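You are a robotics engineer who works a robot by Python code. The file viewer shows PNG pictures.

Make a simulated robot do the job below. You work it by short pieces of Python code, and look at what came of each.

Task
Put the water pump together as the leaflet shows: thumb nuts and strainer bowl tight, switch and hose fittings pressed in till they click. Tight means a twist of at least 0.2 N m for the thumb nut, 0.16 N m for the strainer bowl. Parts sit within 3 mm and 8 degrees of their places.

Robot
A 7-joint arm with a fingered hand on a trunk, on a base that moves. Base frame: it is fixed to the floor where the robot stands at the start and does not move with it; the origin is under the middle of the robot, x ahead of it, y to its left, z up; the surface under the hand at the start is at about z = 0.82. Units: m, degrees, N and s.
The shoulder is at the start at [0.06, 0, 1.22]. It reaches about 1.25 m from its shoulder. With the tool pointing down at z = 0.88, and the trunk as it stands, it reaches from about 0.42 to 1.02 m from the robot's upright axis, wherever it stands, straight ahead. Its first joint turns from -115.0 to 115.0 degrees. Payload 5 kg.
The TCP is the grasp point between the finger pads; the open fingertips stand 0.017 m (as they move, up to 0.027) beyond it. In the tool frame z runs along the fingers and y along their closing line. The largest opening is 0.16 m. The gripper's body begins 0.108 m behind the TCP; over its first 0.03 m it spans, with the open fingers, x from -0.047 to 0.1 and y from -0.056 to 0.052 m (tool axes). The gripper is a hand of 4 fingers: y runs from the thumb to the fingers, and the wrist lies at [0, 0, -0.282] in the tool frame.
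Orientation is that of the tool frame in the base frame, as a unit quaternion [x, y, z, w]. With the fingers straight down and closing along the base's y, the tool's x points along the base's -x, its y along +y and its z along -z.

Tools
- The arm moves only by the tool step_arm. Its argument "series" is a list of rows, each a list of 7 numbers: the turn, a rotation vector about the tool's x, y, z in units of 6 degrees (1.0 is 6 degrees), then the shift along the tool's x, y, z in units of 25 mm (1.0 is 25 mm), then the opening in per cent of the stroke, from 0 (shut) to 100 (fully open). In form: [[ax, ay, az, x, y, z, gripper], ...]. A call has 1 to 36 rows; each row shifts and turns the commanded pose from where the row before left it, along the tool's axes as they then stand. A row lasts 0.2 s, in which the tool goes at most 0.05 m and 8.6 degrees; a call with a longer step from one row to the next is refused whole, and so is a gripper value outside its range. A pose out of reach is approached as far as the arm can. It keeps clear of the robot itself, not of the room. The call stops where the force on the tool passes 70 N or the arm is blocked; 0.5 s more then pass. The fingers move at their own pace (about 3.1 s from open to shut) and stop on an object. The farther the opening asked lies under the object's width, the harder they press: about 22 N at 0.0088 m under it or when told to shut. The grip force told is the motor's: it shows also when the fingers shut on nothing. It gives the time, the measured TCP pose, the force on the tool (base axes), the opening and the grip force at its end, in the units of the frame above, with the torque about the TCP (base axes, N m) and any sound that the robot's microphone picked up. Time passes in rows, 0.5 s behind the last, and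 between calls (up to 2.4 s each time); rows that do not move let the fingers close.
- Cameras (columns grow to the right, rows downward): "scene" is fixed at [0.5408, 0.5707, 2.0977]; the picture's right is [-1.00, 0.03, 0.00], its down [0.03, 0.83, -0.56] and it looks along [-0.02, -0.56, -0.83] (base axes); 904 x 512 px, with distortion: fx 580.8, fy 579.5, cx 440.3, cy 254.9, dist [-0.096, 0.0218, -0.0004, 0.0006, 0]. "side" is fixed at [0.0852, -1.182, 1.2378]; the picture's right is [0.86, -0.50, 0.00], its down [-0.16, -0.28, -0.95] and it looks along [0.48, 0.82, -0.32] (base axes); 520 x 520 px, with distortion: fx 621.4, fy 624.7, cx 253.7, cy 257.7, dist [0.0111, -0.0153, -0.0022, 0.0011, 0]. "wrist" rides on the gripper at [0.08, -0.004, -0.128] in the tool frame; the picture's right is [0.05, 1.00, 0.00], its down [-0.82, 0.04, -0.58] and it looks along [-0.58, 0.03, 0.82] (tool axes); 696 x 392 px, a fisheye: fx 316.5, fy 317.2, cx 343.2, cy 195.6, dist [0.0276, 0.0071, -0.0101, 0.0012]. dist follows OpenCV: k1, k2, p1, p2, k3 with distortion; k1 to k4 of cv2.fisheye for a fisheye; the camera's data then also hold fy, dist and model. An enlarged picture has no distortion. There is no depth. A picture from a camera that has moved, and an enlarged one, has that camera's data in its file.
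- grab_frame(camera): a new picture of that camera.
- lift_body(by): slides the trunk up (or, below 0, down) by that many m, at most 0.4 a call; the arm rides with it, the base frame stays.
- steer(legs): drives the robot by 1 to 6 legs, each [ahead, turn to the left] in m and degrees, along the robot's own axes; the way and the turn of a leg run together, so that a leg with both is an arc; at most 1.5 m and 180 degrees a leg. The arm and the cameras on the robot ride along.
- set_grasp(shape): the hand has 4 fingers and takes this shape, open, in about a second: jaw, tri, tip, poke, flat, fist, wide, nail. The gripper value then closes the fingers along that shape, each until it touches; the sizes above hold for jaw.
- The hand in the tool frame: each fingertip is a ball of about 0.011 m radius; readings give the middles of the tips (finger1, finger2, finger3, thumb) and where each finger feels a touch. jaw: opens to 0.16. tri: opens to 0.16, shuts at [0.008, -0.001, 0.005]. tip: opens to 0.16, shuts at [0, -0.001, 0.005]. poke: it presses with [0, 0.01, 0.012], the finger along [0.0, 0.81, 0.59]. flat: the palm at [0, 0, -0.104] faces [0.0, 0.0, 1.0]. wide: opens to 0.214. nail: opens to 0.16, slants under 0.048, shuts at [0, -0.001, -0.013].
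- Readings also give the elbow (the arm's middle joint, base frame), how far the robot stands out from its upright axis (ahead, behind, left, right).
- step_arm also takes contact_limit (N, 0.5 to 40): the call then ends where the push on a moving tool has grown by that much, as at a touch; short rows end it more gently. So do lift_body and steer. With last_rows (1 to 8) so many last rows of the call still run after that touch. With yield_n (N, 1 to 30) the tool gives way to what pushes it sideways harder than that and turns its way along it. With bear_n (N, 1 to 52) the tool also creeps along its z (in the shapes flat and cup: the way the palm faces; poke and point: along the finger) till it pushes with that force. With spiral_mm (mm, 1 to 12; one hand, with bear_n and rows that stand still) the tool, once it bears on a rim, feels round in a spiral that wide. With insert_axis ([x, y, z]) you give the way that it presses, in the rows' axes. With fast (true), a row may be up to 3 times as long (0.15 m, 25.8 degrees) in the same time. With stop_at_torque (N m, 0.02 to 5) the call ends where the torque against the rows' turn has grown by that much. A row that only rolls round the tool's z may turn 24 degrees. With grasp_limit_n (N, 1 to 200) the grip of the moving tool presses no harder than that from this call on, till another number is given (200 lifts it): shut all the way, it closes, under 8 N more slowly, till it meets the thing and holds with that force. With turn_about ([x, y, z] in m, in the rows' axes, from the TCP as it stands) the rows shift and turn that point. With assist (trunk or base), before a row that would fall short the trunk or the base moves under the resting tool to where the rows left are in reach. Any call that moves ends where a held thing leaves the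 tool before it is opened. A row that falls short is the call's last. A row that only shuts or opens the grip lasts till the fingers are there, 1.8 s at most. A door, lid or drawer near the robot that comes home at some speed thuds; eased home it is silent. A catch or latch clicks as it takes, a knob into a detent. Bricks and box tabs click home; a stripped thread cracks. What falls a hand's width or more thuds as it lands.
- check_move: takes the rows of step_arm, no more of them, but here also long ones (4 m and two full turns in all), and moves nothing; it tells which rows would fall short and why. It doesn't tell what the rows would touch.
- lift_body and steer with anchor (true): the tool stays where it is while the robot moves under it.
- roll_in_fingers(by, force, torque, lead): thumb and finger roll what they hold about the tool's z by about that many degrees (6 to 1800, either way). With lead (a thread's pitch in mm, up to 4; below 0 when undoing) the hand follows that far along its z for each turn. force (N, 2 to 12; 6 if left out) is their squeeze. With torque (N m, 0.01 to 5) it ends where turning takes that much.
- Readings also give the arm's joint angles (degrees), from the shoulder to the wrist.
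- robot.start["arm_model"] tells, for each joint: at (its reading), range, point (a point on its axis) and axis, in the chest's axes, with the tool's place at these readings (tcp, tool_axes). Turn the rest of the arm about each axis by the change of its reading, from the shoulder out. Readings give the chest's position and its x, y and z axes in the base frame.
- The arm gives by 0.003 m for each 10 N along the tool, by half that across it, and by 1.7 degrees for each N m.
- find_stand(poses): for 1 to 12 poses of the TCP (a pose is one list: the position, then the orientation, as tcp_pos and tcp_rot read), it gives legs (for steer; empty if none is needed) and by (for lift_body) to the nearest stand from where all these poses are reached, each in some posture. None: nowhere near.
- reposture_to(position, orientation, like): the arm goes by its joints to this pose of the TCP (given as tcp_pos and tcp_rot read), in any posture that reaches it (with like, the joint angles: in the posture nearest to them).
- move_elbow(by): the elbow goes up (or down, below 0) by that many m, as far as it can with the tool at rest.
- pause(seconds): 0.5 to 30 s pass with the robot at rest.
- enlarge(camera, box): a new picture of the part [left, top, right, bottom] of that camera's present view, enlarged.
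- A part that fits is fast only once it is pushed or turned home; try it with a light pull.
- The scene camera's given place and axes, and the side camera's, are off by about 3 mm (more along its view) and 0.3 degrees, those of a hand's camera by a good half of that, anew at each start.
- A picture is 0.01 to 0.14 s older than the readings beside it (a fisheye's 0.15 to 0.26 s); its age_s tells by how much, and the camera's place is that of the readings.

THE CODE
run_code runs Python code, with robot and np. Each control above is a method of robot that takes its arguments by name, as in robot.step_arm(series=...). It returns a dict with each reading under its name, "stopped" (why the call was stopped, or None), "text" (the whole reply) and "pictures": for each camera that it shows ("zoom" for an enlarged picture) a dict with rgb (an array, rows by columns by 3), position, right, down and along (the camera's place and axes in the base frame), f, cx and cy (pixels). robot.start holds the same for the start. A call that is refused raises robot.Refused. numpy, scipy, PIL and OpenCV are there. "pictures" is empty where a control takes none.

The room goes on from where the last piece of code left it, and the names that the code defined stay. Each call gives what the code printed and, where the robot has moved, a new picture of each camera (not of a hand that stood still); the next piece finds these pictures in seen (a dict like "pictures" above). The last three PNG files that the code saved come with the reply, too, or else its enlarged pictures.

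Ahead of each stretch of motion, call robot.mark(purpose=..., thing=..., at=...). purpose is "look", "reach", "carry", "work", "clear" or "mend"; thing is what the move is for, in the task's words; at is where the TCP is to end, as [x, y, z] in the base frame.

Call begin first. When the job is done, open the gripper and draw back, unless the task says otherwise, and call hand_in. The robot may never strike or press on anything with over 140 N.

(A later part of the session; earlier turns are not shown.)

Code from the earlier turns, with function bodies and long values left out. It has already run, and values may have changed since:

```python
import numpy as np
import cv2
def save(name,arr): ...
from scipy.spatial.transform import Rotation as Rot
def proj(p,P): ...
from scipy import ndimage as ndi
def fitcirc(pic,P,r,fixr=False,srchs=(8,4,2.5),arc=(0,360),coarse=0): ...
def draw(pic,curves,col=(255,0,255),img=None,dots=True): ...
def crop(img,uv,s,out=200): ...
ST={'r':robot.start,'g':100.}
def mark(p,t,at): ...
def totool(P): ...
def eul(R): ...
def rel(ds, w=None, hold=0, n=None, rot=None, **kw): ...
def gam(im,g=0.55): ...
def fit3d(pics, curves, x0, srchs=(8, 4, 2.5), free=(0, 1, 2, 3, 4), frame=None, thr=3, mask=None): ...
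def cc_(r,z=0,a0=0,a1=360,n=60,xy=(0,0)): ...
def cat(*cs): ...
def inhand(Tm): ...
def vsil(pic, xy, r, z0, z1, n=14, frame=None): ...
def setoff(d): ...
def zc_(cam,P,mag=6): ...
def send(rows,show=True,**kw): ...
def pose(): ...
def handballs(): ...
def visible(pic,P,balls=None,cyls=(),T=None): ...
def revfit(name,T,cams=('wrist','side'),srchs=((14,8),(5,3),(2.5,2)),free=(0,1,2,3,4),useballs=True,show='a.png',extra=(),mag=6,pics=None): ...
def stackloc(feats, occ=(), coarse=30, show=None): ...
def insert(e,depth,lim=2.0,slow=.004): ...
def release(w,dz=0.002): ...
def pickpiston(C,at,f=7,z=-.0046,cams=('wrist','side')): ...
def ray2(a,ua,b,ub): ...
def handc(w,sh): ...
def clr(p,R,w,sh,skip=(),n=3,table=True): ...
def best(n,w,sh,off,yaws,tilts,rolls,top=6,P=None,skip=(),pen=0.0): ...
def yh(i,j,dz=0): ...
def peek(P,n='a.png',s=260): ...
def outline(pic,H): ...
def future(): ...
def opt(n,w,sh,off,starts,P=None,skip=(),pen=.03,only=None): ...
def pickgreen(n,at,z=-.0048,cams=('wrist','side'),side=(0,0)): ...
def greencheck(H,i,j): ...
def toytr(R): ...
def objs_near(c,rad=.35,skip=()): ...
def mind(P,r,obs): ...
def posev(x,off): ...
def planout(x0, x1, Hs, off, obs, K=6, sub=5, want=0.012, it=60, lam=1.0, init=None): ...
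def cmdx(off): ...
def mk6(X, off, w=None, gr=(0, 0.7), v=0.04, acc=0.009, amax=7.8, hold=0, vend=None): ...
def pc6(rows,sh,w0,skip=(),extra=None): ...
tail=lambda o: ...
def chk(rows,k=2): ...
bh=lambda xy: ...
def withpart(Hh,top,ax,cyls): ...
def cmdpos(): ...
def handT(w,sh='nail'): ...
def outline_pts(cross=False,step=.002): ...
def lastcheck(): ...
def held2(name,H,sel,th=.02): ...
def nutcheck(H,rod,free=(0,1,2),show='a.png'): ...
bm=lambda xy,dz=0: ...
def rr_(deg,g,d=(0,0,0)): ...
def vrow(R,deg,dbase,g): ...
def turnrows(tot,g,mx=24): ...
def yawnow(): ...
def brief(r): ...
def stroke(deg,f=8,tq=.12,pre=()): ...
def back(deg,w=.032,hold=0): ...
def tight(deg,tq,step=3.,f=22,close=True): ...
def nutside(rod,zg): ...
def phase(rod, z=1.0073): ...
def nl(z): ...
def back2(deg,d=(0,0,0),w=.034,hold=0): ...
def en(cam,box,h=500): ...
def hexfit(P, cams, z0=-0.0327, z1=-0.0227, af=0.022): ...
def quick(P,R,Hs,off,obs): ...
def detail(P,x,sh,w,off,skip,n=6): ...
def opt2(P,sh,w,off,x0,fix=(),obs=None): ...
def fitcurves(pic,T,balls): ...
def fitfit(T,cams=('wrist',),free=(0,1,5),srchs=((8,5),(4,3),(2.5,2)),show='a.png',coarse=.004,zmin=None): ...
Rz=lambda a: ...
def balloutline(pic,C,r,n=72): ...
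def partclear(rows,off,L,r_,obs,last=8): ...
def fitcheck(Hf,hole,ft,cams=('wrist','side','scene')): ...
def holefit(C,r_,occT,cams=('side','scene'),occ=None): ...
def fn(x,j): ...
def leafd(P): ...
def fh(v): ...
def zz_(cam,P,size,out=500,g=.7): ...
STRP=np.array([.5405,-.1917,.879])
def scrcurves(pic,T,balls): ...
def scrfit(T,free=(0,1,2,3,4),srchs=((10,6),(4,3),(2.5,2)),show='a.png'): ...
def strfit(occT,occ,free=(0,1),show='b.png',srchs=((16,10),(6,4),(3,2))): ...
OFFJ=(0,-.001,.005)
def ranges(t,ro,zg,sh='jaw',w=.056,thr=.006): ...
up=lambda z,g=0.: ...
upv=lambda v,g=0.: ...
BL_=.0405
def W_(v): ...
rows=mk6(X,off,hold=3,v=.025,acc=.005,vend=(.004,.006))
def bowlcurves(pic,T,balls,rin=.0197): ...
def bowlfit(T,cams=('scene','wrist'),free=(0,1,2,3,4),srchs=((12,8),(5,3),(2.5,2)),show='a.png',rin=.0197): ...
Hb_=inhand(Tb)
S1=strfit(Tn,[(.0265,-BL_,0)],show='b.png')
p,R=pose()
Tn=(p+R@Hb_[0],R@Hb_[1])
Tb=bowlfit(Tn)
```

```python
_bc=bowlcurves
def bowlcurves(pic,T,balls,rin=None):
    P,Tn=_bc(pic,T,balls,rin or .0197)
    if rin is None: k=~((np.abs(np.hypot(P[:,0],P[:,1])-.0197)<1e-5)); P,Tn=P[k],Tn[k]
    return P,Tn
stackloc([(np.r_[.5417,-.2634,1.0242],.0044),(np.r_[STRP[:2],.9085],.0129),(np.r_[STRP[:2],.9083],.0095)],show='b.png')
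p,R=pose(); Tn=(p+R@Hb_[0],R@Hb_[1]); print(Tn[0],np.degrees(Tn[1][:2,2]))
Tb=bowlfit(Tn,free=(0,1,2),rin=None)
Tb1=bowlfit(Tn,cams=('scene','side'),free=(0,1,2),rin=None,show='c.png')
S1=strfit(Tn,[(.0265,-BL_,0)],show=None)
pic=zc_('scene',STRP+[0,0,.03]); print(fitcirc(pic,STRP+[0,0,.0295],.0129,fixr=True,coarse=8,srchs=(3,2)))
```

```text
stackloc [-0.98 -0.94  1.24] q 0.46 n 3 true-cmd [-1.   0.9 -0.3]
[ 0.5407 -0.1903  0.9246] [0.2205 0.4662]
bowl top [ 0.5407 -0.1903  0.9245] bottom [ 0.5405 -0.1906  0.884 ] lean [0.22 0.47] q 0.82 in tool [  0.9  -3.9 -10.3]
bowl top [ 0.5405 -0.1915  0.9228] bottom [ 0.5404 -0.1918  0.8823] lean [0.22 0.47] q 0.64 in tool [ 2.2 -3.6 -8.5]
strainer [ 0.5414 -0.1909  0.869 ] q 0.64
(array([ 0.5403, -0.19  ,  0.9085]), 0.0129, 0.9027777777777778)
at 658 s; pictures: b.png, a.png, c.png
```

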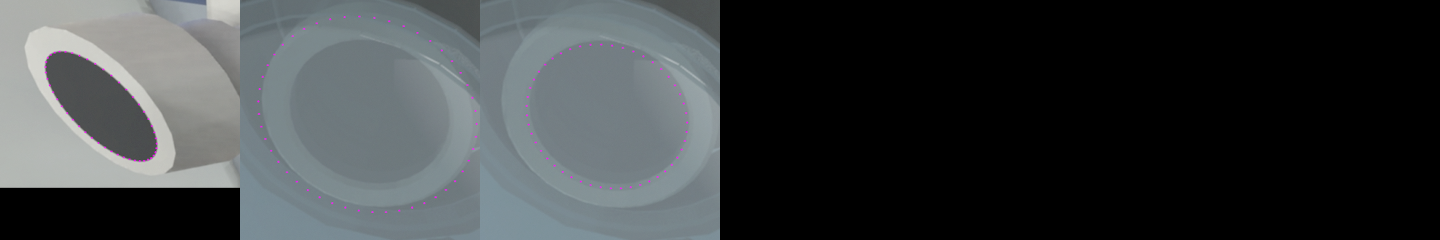

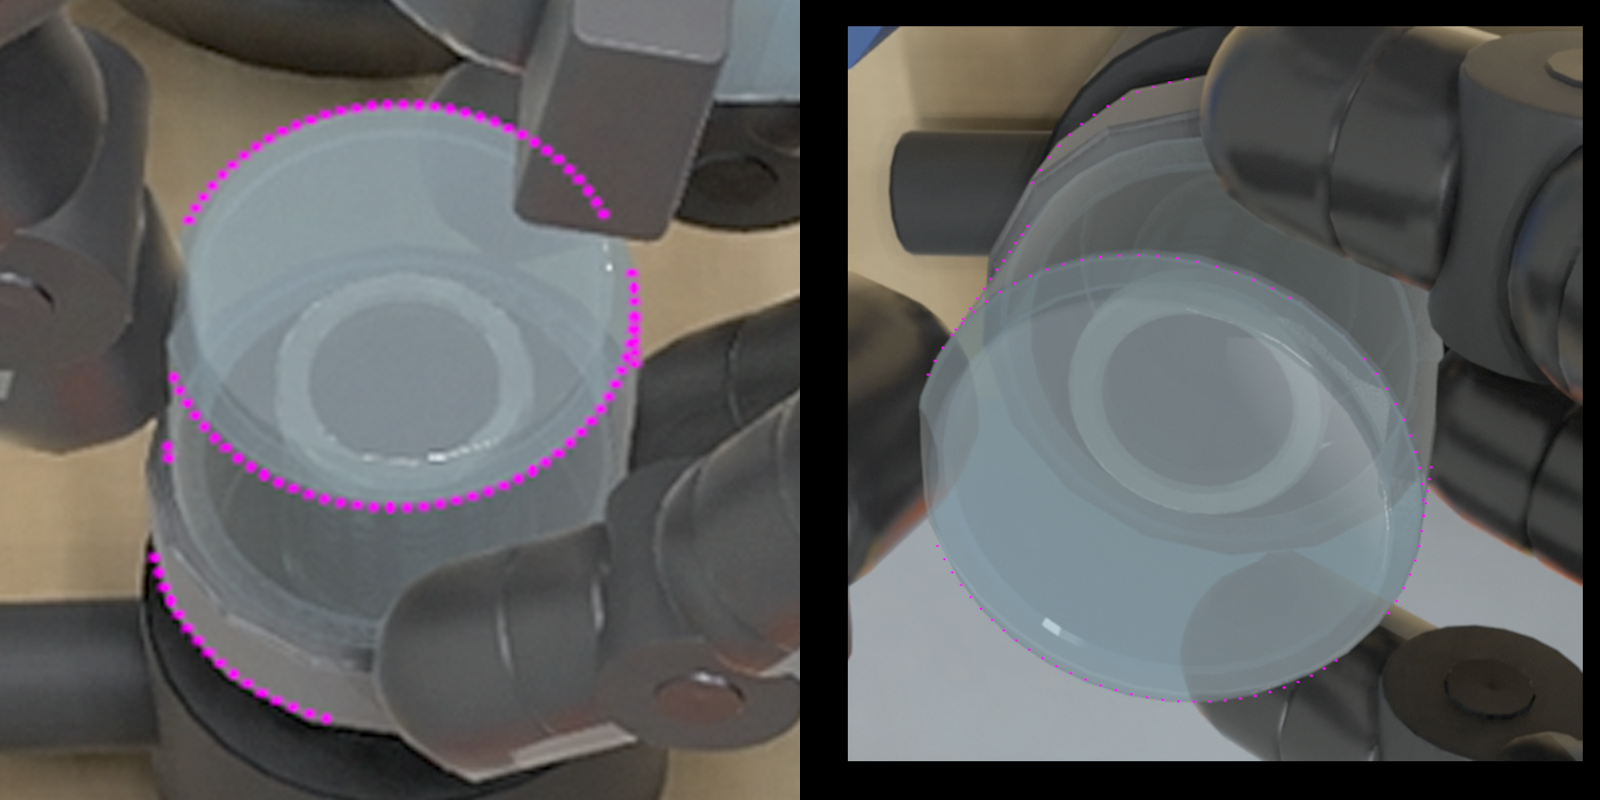

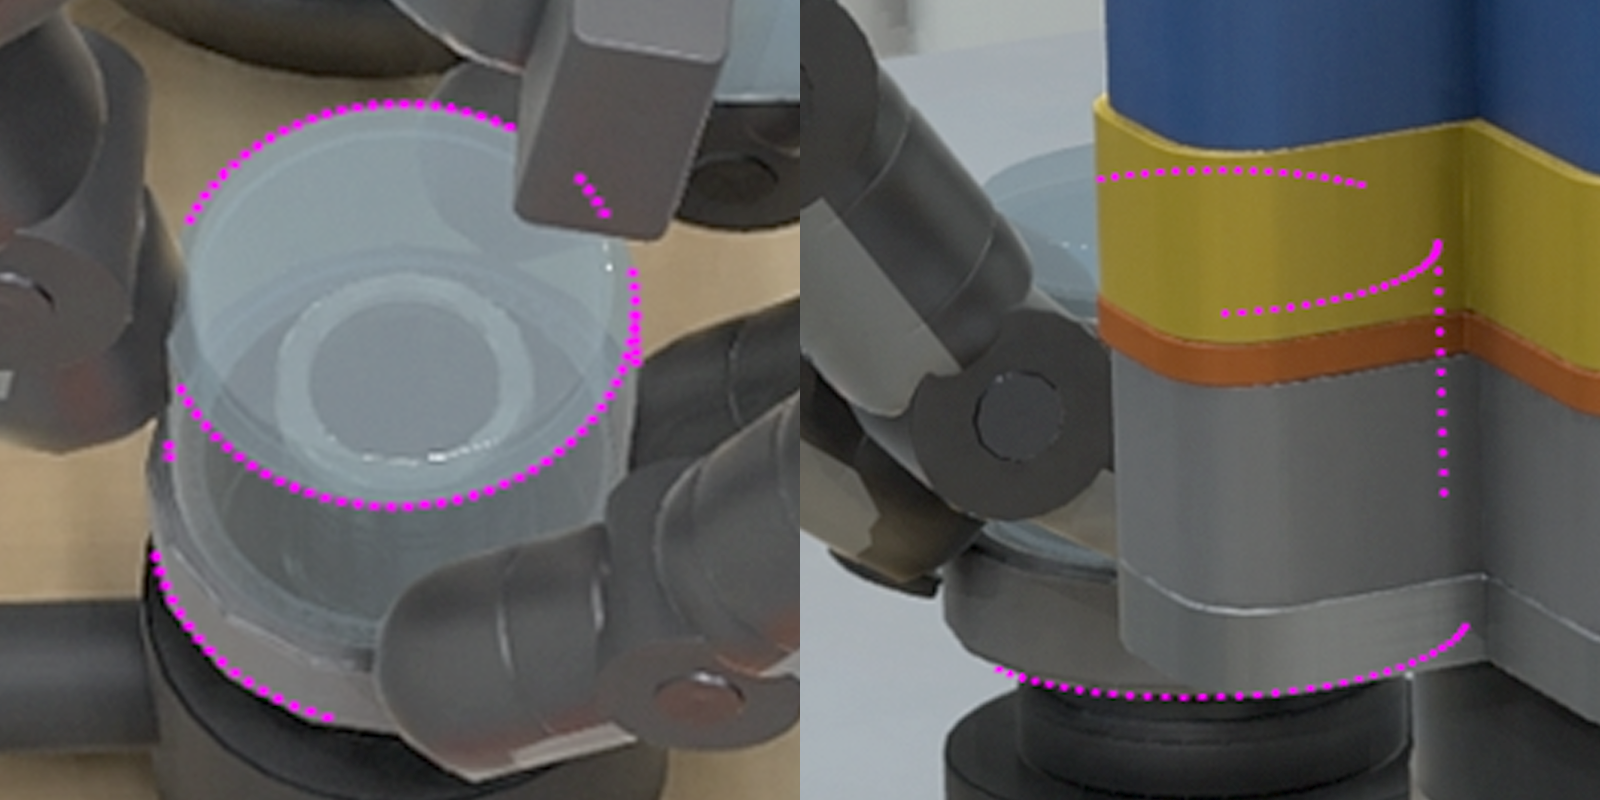

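```python
r=rel([((.0002,-.0004,-.0012),1),((0,0,-.0135),9)],hold=1,contact_limit=2.5)
p,R=pose(); Tn=(p+R@Hb_[0],R@Hb_[1])
Tb1=bowlfit(Tn,cams=('scene',),free=(0,2),rin=None,show=None)
save('c.png',np.hstack([zz_('scene',STRP+[0,0,.01],.08,700,.6),zz_('side',STRP+[0,0,.0],.08,700,.5)]))
```

```text
t 659.8 p [ 0.5393 -0.1895  0.9088] ypr [ 84.18   0.2  -10.34] F [0.2, 0.3, 0.0] T [-0.04, 0.03, 0.0] w 0.0277 ff 7.6 stop stopped in row 6: the force on the tool changed by as much as was asked; the commanded pose now lies on the row's line, as far along as the tool got
    fingertips: [[0.0301, 0.0086, 0.0059], [-0.0003, 0.0321, 0.0063], [-0.0298, 0.0082, 0.0044], [0.0005, -0.0341, 0.0038]]
    touch: [[0.022, 0.0056, 0.0099], [-0.0004, 0.0226, 0.0088], [-0.0222, 0.0044, 0.0062], [-0.0004, -0.0229, 0.002]]
    joint angles: [38.7, 33.9, 17.7, 132.2, -52.3, 8.4, -147.5]
    joints allow a turn about the tool's z of: [360.0, -50.0]
    stopped in row 6: the force on the tool changed by as much as was asked; the commanded pose now lies on the row's line, as far along as the tool got
    meas-cmd mm [-0.6  1.   0. ] cmd ypr [ 83.99   0.12 -10.05]
bowl top [ 0.5408 -0.1906  0.918 ] bottom [ 0.5407 -0.1909  0.8775] lean [0.27 0.44] q 0.87 in tool [ 1.  -3.3 -8.7]
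at 660 s; pictures: scene, wrist, side, c.png
```

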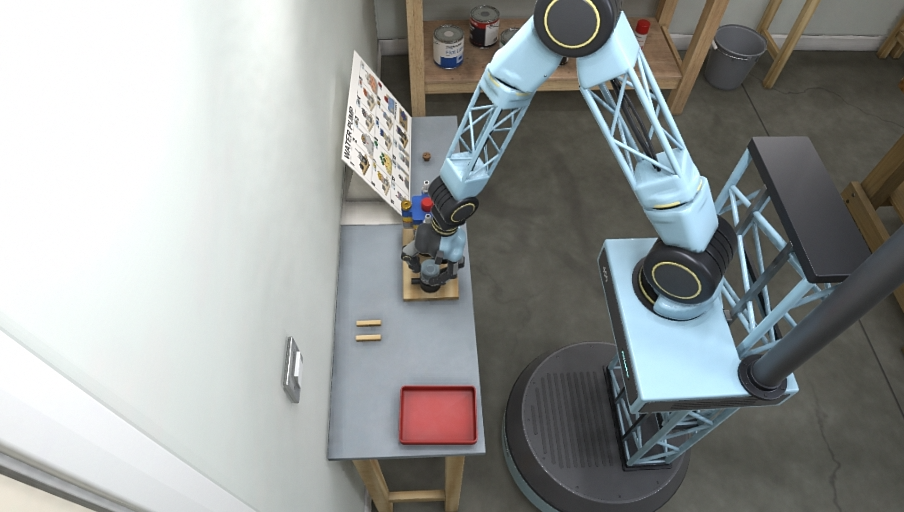

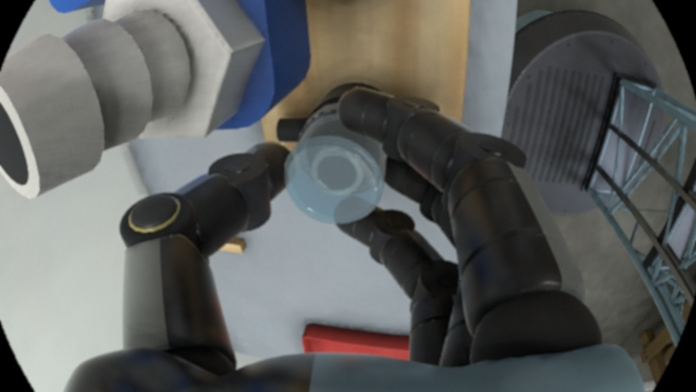

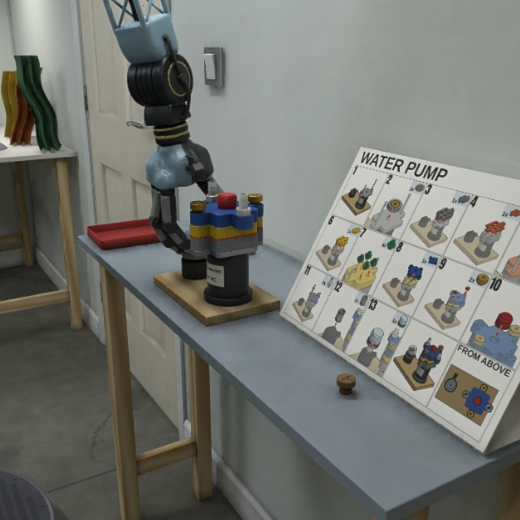

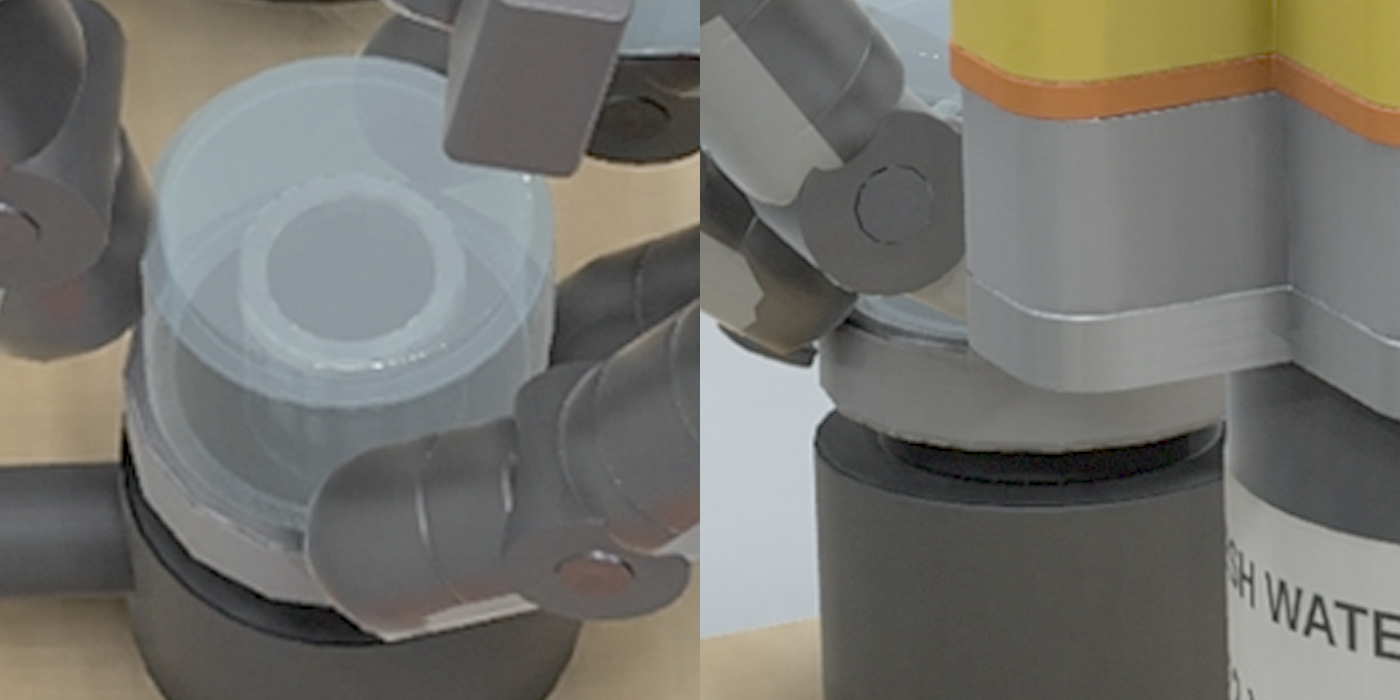

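```python
def gap(z0=.875,show='c.png'):
    C=np.r_[STRP[:2],.872]; pic=zc_('side',C); A=np.radians(np.arange(-165,-103,1.5)); out=[]
    U=np.stack([np.cos(A),np.sin(A),0*A],1); Tn=np.stack([-np.sin(A),np.cos(A),0*A],1); img=cv2.GaussianBlur(pic['rgb'].astype(np.float32).mean(2),(0,0),1.0)
    zs=np.arange(.865,.882,.00002); prof=[]
    for z in zs:
        uv=proj(pic,np.r_[STRP[:2],z]+U*.0256); prof.append(ndi.map_coordinates(img,[uv[:,1],uv[:,0]],order=1).mean())
    prof=np.array(prof); g=prof[20:]-prof[:-20]; i=g.argmax(); zr=zs[10+i]
    if show: save(show,gam(crop(draw(pic,[np.r_[STRP[:2],zr]+U*.0256]),proj(pic,C)[0],.07*pic['f']/np.linalg.norm(C-pic['position']),600),.5))
    print('collar bottom z',round(zr,5),'edge',round(g[i],1)); return zr
def axrows(degs,C,g,dz=0.,start=None):
    p,R=start or ST['cmd']; rows=[]; tot=sum(abs(d) for d in degs) or 1
    for d in degs:
        Q=Rz(-d); p2=np.r_[C[:2],0]+Q@(p-np.r_[C[:2],0])+[0,0,dz*abs(d)/tot]; R2=Q@R
        rows.append([float(v) for v in np.r_[np.degrees(Rot.from_matrix(R.T@R2).as_rotvec())/6,R.T@(p2-p)/.025,g]]); p,R=p2,R2
    return rows
zg0=gap()
ST['cmd']=(cmdpos(),ST['cmd'][1]); p,R=ST['cmd']; Cax=p+R@Hb_[0]; print(Cax)
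mark('work','strainer bowl',p)
rows=axrows([4,7,8,8,8,5],Cax,0.,dz=-.0008); print(pc6([rw[:6]+[.047/.0016] for rw in rows],'jaw',.047,skip=['screen','strainer']))
r=send(rows,stop_at_torque=.12)
zg1=gap()
```

```text
collar bottom z 0.87564 edge 16.0
[ 0.5419 -0.1918  0.9182]
[(12.3, 'blue', 5), (14.2, 'fitB', 0), (28.4, 'yellow', 5), (28.8, 'red', 0), (30.5, 'nutN', 0), (31.6, 'orange', 5)]
t 661.5 p [ 0.5416 -0.19    0.9081] ypr [ 43.94  -0.23 -10.08] F [-1.6, 1.6, 0.4] T [0.03, 0.02, 0.05] w 0.027 ff 7.3 stop None
    fingertips: [[0.03, 0.0077, 0.0054], [-0.0003, 0.0321, 0.0063], [-0.0299, 0.0085, 0.0061], [0.0001, -0.0336, 0.004]]
    touch: [[0.0224, 0.0045, 0.0072], [-0.0005, 0.0242, 0.0079], [-0.022, 0.005, 0.0063], [-0.0001, -0.0233, 0.002]]
    joint angles: [20.1, 32.8, 1.0, 131.6, -36.9, 8.0, -117.0]
    joints allow a turn about the tool's z of: [360.0, -90.0]
    meas-cmd mm [ 0.4 -0.4  1.5] cmd ypr [ 43.99   0.12 -10.05]
collar bottom z 0.87538 edge 19.6
at 662 s; pictures: scene, wrist, side, c.png
```

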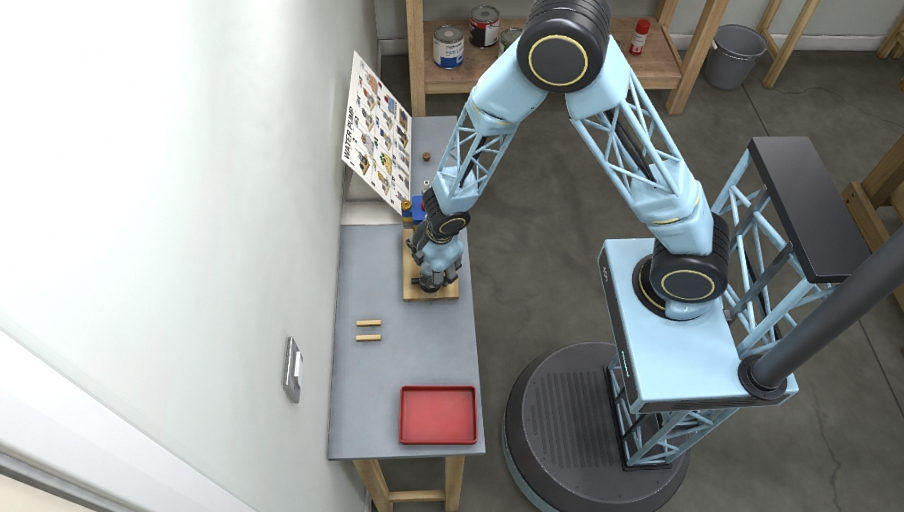

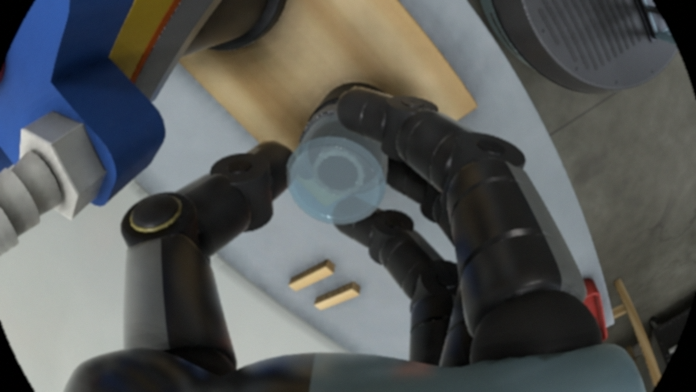

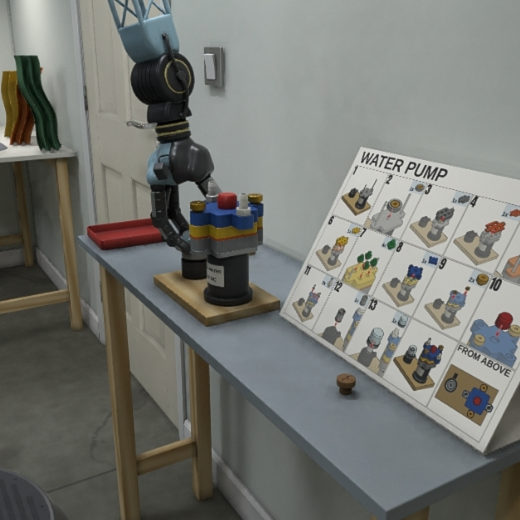

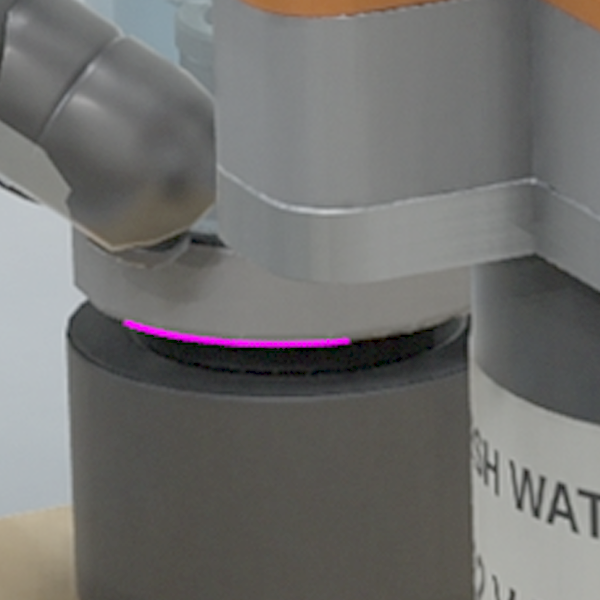

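```python
CAX=np.array([.5413,-.1917]) # commanded-frame place of the bowl's axis
xs=cmdx(OFFJ); print(xs)
for zg in (.901,.8945):
  for t in (-13,-15,-17):
    print(zg,t,[(y,detail(np.r_[STRP[:2],zg],(y,t,0),'jaw',.056,OFFJ,['screen','strainer'],1)[0][:2]) for y in (135,130,125,90,30,25,20)])
X=[xs,np.r_[CAX,.902,60,-9,-6],np.r_[CAX,.9015,90,-14,-1.5],np.r_[CAX,.901,130,-15,0]]
ST['g']=.058/.0016
rows=mk6(X,OFFJ,amax=8.2,acc=.012); ST['g']=0.; print(len(rows),pc6(rows,'jaw',.058,skip=['screen','strainer']))
print(robot.check_move(series=rows)['text'][:300])
st=(posev(X[-1],OFFJ)); rs=axrows([4]+[8.3]*12+[4],CAX,25.,start=st); print(robot.check_move(series=rows+rs)['text'][:300])
```

```text
[  0.5425  -0.191    0.9019  44.0111  -0.1268 -10.0489]
0.901 -13 [(135, (8.6, 'blue')), (130, (13.7, 'blue')), (125, (18.8, 'blue')), (90, (16.7, 'fitB')), (30, (15.1, 'blue')), (25, (10.3, 'blue')), (20, (5.5, 'blue'))]
0.901 -15 [(135, (10.2, 'blue')), (130, (15.2, 'blue')), (125, (20.3, 'blue')), (90, (20.5, 'fitB')), (30, (16.7, 'yellow')), (25, (12.3, 'blue')), (20, (7.4, 'blue'))]
0.901 -17 [(135, (11.8, 'blue')), (130, (16.9, 'blue')), (125, (22.0, 'blue')), (90, (24.6, 'fitB')), (30, (18.1, 'yellow')), (25, (13.4, 'yellow')), (20, (9.4, 'blue'))]
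0.8945 -13 [(135, (9.3, 'blue')), (130, (14.2, 'blue')), (125, (19.1, 'blue')), (90, (10.7, 'fitB')), (30, (14.7, 'orange')), (25, (10.7, 'orange')), (20, (7.6, 'orange'))]
0.8945 -15 [(135, (11.9, 'blue')), (130, (16.6, 'blue')), (125, (21.5, 'blue')), (90, (14.9, 'fitB')), (30, (16.1, 'orange')), (25, (11.7, 'orange')), (20, (8.3, 'orange'))]
0.8945 -17 [(135, (13.3, 'blue')), (130, (18.1, 'blue')), (125, (23.1, 'blue')), (90, (19.3, 'fitB')), (30, (17.6, 'orange')), (25, (12.7, 'orange')), (20, (9.0, 'orange'))]
13 [(14.7, 'blue', 12), (17.6, 'yellow', 12), (18.8, 'fitB', 0), (19.4, 'grey', 12), (20.3, 'flange', 12), (21.2, 'orange', 12)]
every row is in reach
fingertips at the last pose, as now bent (base frame): [[0.553, -0.22, 0.908], [0.516, -0.213, 0.9], [0.516, -0.175, 0.892], [0.566, -0.171, 0.902]]
every row is in reach
fingertips at the last pose, as now bent (base frame): [[0.511, -0.195, 0.907], [0.528, -0.161, 0.9], [0.564, -0.172, 0.892], [0.554, -0.221, 0.902]]
at 662 s; pictures: scene, wrist, side
```

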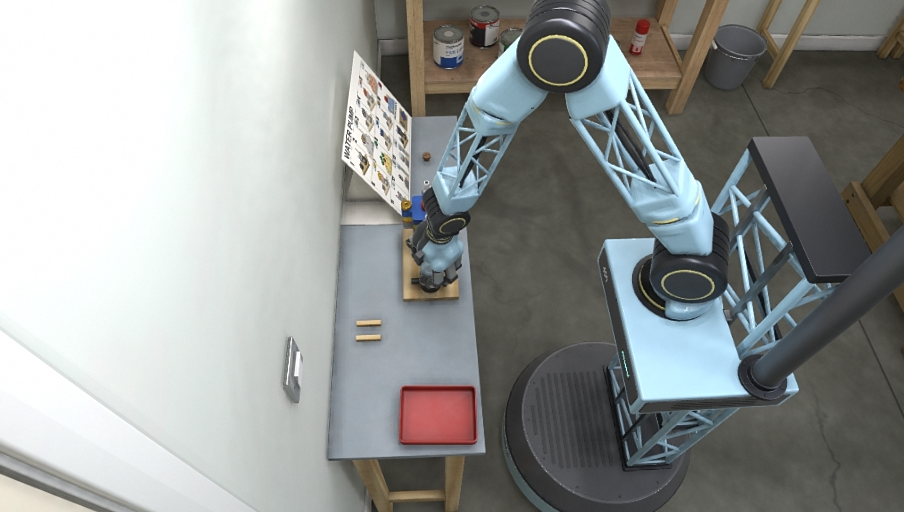

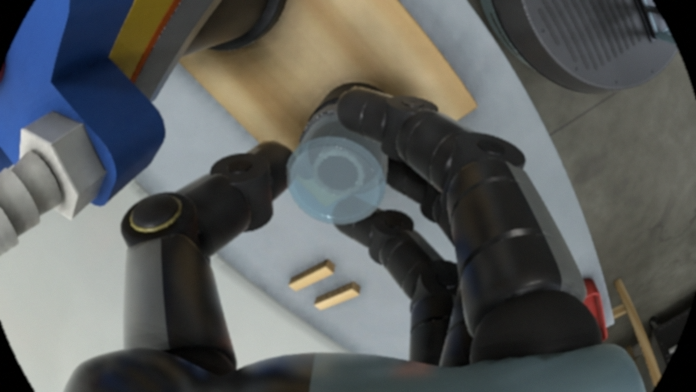

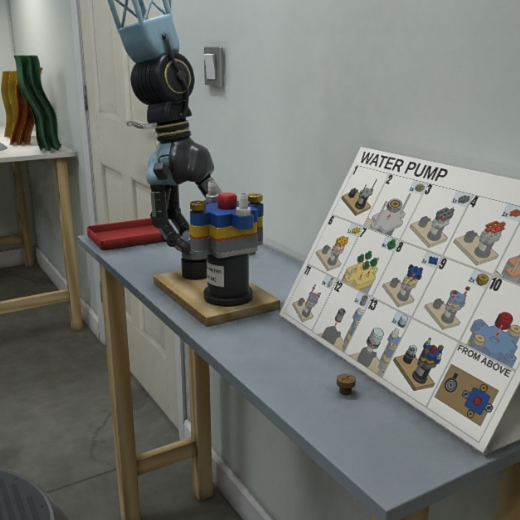

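```python
r=send([[0,0,0,0,0,0,.058/.0016]],show=False,grasp_limit_n=200); brief(r); print(r['fingertips'])
X=[cmdx(OFFJ),np.r_[CAX,.902,60,-9,-6],np.r_[CAX,.9015,90,-15,-1.5],np.r_[CAX,.901,132,-16,0]]
rows=mk6(X,OFFJ,amax=8.2,acc=.012,hold=2); c=pc6(rows,'jaw',.058,skip=['screen','strainer']); t=robot.check_move(series=rows)['text']; print(c[:2],t[:60])
assert c[0][0]>10 and 'every row' in t
r=send(rows)
zg=gap(show=None)
Tb=bowlfit((np.r_[STRP[:2],zg+BL_],np.eye(3)),cams=('wrist',),free=(0,1),rin=None,srchs=((24,14),(6,3),(2.5,2)))
print('axis at grip height in tool',totool(np.r_[Tb[0][:2],pose()[0][2]-.005])*1000)
```

```text
t 663.2 yaw 44.1 p [0.5425, -0.1902, 0.9071] F [0.4, 0.4, -0.4] T [-0.01, -0.01, -0.01] w 0.0636 ff 0.2 touch None stop None []
[[0.0306, 0.0396, 0.0063], [-0.0002, 0.0448, 0.0055], [-0.0303, 0.0392, 0.0075], [0.0004, -0.0458, 0.0045]]
[(13.5, 'blue', 12), (17.0, 'yellow', 12)] every row is in reach
fingertips at the last pose, as now be
t 666.5 p [ 0.5387 -0.1915  0.9068] ypr [132.04  16.23  -0.15] F [-0.2, 0.7, -0.6] T [-0.02, 0.0, 0.01] w 0.0579 ff 0.1 stop None
    mean force: [-0.65, 0.22, 0.25]
    fingertips: [[0.0306, 0.0396, 0.0063], [-0.0004, 0.0397, 0.0054], [-0.0303, 0.0392, 0.0075], [0.0003, -0.0417, 0.0042]]
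    joint angles: [13.7, 32.8, -4.2, 135.0, -106.5, 6.1, -133.2]
    joints allow a turn about the tool's z of: [320.0, -90.0]
    meas-cmd mm [-0.9 -0.1  1. ] cmd ypr [132.  16.  -0.]
collar bottom z 0.87532 edge 15.5
bowl top [ 0.5418 -0.1894  0.9158] bottom [ 0.5418 -0.1894  0.8753] lean [0. 0.] q 0.59 in tool [ 3.  -3.6 -8.5]
axis at grip height in tool [-0.8797 -3.6113  4.9611]
at 667 s; pictures: scene, wrist, side, a.png
```

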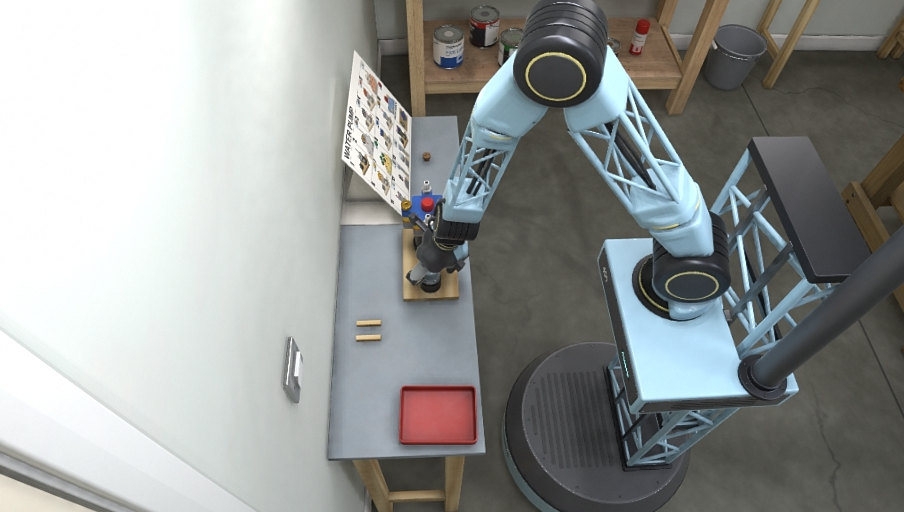

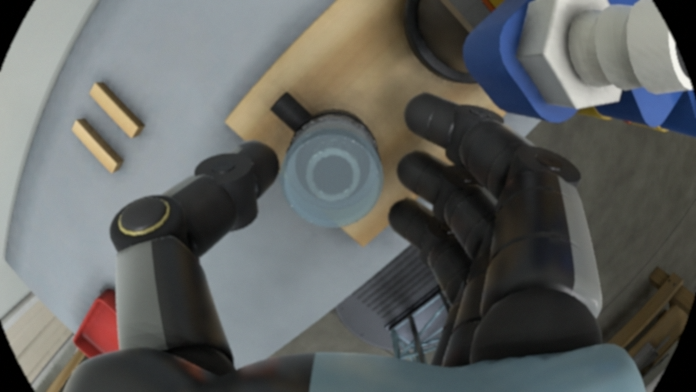

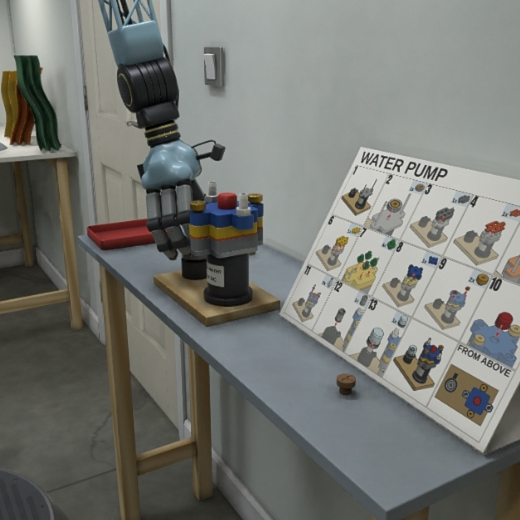

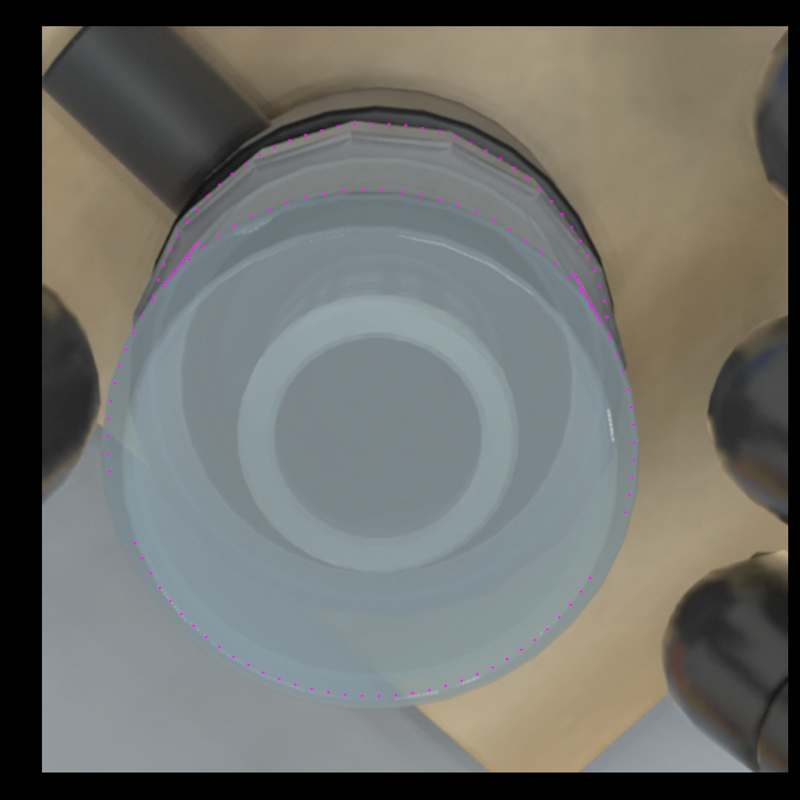

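```python
DEG=[4]+[8.3]*12+[4.4]
def bstroke(pitch=.0024,f=8,tq=.10,degs=DEG,w=.039):
    g=w/.0016; r=send([[0,0,0,0,0,0,g]]+axrows(degs,CAX,g,dz=-pitch*sum(degs)/360),show=False,grasp_limit_n=f,stop_at_torque=tq); brief(r)
    if r['stopped']: ST['cmd']=(ST['cmd'][0],pose()[1]); ST['cmd']=(cmdpos(),ST['cmd'][1])
    return r
def bback(degs=DEG,hold=0,w=.057):
    g=w/.0016; r=send([[0,0,0,0,0,0,g]]+axrows([-d for d in degs],CAX,g)+[[0,0,0,0,0,0,g]]*hold,show=False); brief(r); return r
d=np.array([.0006,.0014,0]); CAX=CAX+d[:2]
r=rel([(d,1)],w=.054,show=False)
r=bstroke(); print(r['joint angles'],r['fingertips'])
zg=gap()
```

```text
t 671.5 yaw 24.3 p [0.5415, -0.1901, 0.9056] F [0.8, -0.7, 0.0] T [-0.06, 0.01, 0.05] w 0.041 ff 4.5 touch [None, [0.0011, 0.0234, 0.0066], None, [-0.0007, -0.0222, 0.0043]] stop None []
[18.3, 39.1, 2.8, 117.1, -20.0, 37.7, -112.7] [[0.0295, 0.0293, 0.0058], [0.0003, 0.0313, 0.0064], [-0.0299, 0.0282, 0.006], [0.0007, -0.0329, 0.0039]]
collar bottom z 0.8749 edge 19.9
at 671 s; pictures: scene, wrist, side, c.png
```

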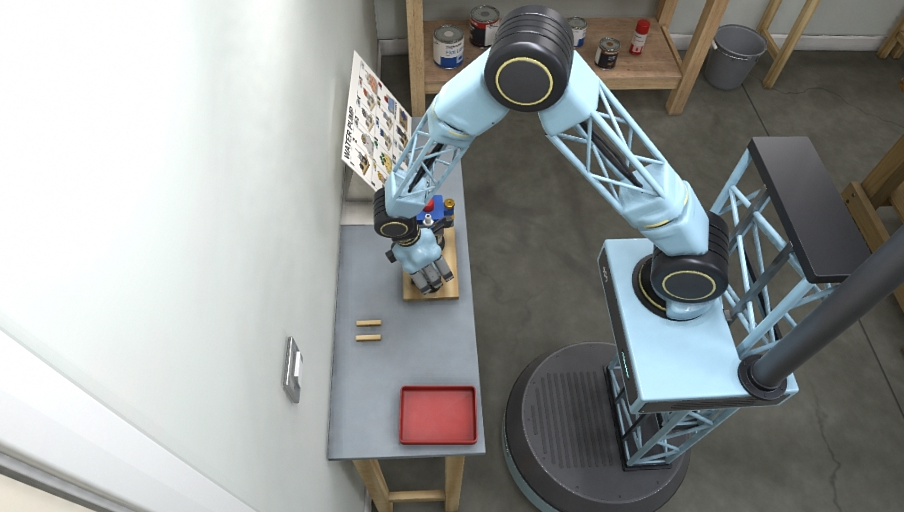

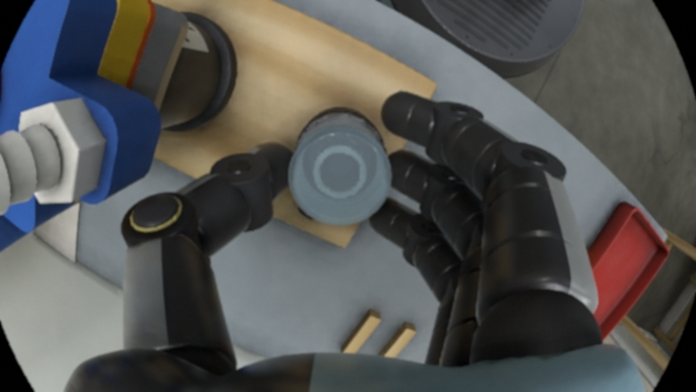

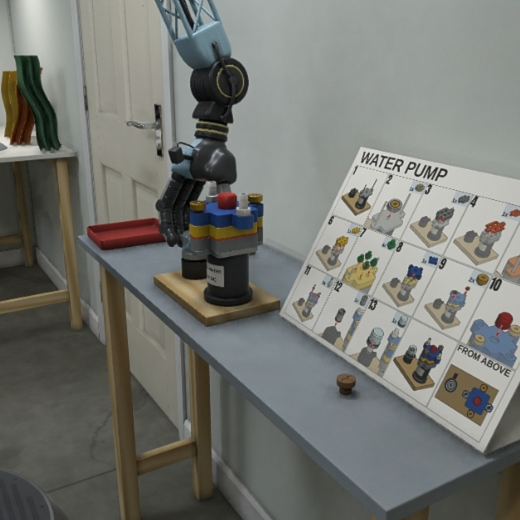

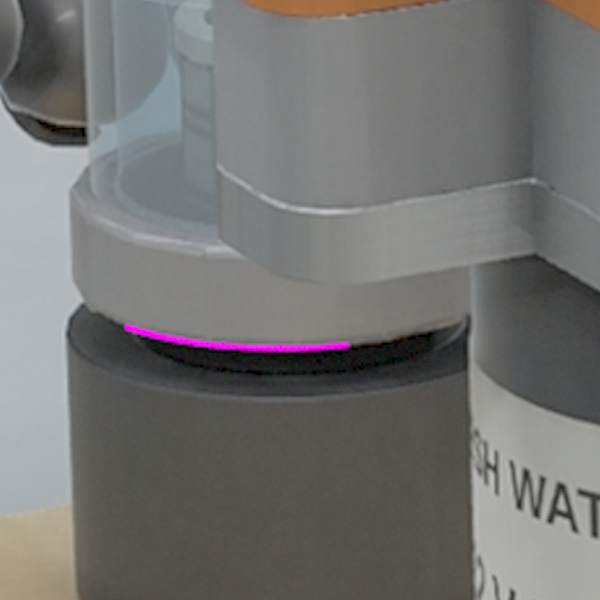

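```python
for i in range(3):
    bback()
    r=bstroke(pitch=.0015,w=.036)
    zg=gap(show='c.png' if i==2 else None)
    if r['stopped']: break
```

```text
t 676.1 yaw 132.4 p [0.5416, -0.1898, 0.9065] F [0.7, 0.3, 0.5] T [-0.01, -0.01, 0.0] w 0.057 ff 0.0 touch None stop None []
t 680.5 yaw 24.2 p [0.5431, -0.1888, 0.9056] F [1.1, -2.1, 0.1] T [-0.02, -0.03, 0.05] w 0.0379 ff 5.3 touch [None, [-0.0001, 0.023, 0.0075], None, [0.0001, -0.0202, 0.0034]] stop None []
collar bottom z 0.87436 edge 19.1
t 685.6 yaw 132.1 p [0.5387, -0.1906, 0.9072] F [-0.1, 0.3, 0.6] T [-0.01, 0.0, 0.01] w 0.056 ff 0.1 touch None stop None []
t 689.7 yaw 24.3 p [0.5419, -0.1898, 0.906] F [0.0, -2.1, -0.8] T [0.0, -0.02, -0.04] w 0.0394 ff 8.0 touch [None, [0.0003, 0.0226, 0.0061], None, [0.001, -0.0219, 0.0044]] stop None []
collar bottom z 0.87382 edge 19.4
t 694.8 yaw 132.2 p [0.5397, -0.1906, 0.9069] F [0.0, 0.1, 0.2] T [-0.02, -0.01, 0.0] w 0.0567 ff 0.1 touch None stop None []
t 699.0 yaw 24.2 p [0.542, -0.1915, 0.9055] F [-0.9, -1.0, 1.7] T [0.05, 0.05, -0.02] w 0.0388 ff 7.5 touch [None, [-0.0002, 0.023, 0.0063], None, [0.0001, -0.0213, 0.0036]] stop None []
collar bottom z 0.87328 edge 19.4
at 699 s; pictures: scene, wrist, side, c.png
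```

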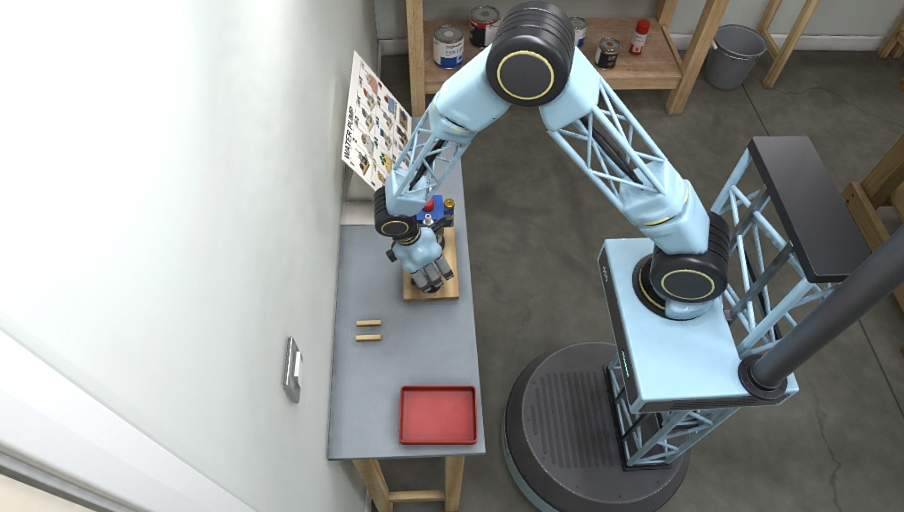

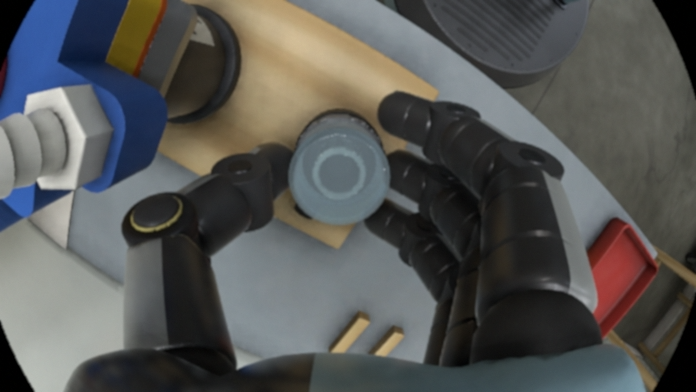

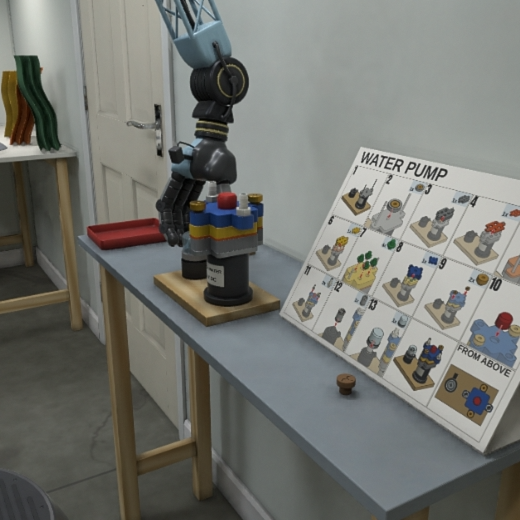

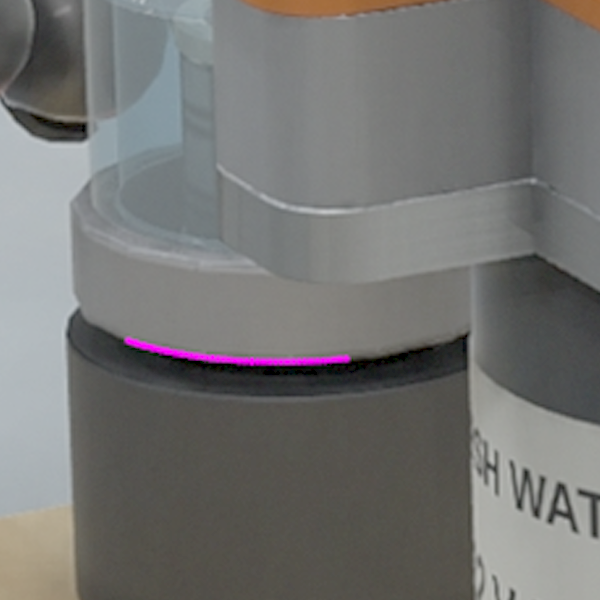

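```python
for i in range(5):
    bback()
    r=bstroke(pitch=.002,w=.036)
    zo=zg; zg=gap(show='c.png')
    if r['stopped'] or zo-zg<.0003: break
```

```text
t 703.6 yaw 132.2 p [0.5369, -0.1912, 0.9082] F [-0.2, 1.6, -0.1] T [0.0, 0.0, -0.02] w 0.0567 ff 0.0 touch None stop None []
t 707.9 yaw 24.5 p [0.5419, -0.1917, 0.9066] F [1.1, 1.5, 2.3] T [0.09, 0.0, 0.02] w 0.039 ff 7.6 touch [None, [0.0002, 0.0244, 0.0055], None, [0.0008, -0.0208, 0.0039]] stop None []
collar bottom z 0.87268 edge 19.0
t 712.5 yaw 132.0 p [0.5386, -0.1942, 0.9088] F [0.5, 0.2, -0.1] T [-0.03, 0.01, -0.01] w 0.0566 ff 0.1 touch None stop None []
t 716.9 yaw 24.4 p [0.5414, -0.1919, 0.9078] F [-0.2, 1.6, 3.0] T [0.07, 0.02, 0.07] w 0.0388 ff 7.1 touch [None, [-0.0009, 0.0234, 0.0057], None, [0.0022, -0.0207, 0.0044]] stop None []
collar bottom z 0.87208 edge 18.4
t 721.5 yaw 132.2 p [0.5374, -0.1945, 0.9085] F [-0.4, 0.1, 0.0] T [-0.02, 0.0, -0.04] w 0.0574 ff 0.1 touch None stop None []
t 726.1 yaw 24.1 p [0.5411, -0.1922, 0.9076] F [-0.4, 1.9, 2.1] T [0.06, 0.04, 0.04] w 0.0384 ff 5.8 touch [None, [-0.0012, 0.0237, 0.0072], None, [0.0005, -0.0206, 0.0037]] stop None []
collar bottom z 0.87152 edge 18.0
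t 730.8 yaw 132.4 p [0.5366, -0.1942, 0.9083] F [0.1, 0.1, 0.7] T [-0.02, -0.02, 0.0] w 0.0562 ff 0.1 touch None stop None []
t 735.6 yaw 24.4 p [0.5412, -0.1927, 0.9087] F [0.4, 2.8, 0.2] T [0.1, 0.03, 0.03] w 0.038 ff 5.2 touch [None, [-0.001, 0.0234, 0.0076], None, [0.002, -0.0212, 0.0041]] stop None []
collar bottom z 0.87102 edge 18.3
t 740.4 yaw 132.3 p [0.5363, -0.1949, 0.9104] F [0.4, -0.1, -0.4] T [-0.01, 0.0, 0.03] w 0.0571 ff 0.0 touch None stop None []
t 745.0 yaw 24.4 p [0.5396, -0.1927, 0.9088] F [-0.8, 3.1, -0.9] T [0.05, 0.04, 0.1] w 0.0386 ff 6.1 touch [None, [0.0002, 0.0229, 0.0069], None, [0.0004, -0.0209, 0.004]] stop None []
collar bottom z 0.87056 edge 16.9
at 745 s; pictures: scene, wrist, side, c.png
```

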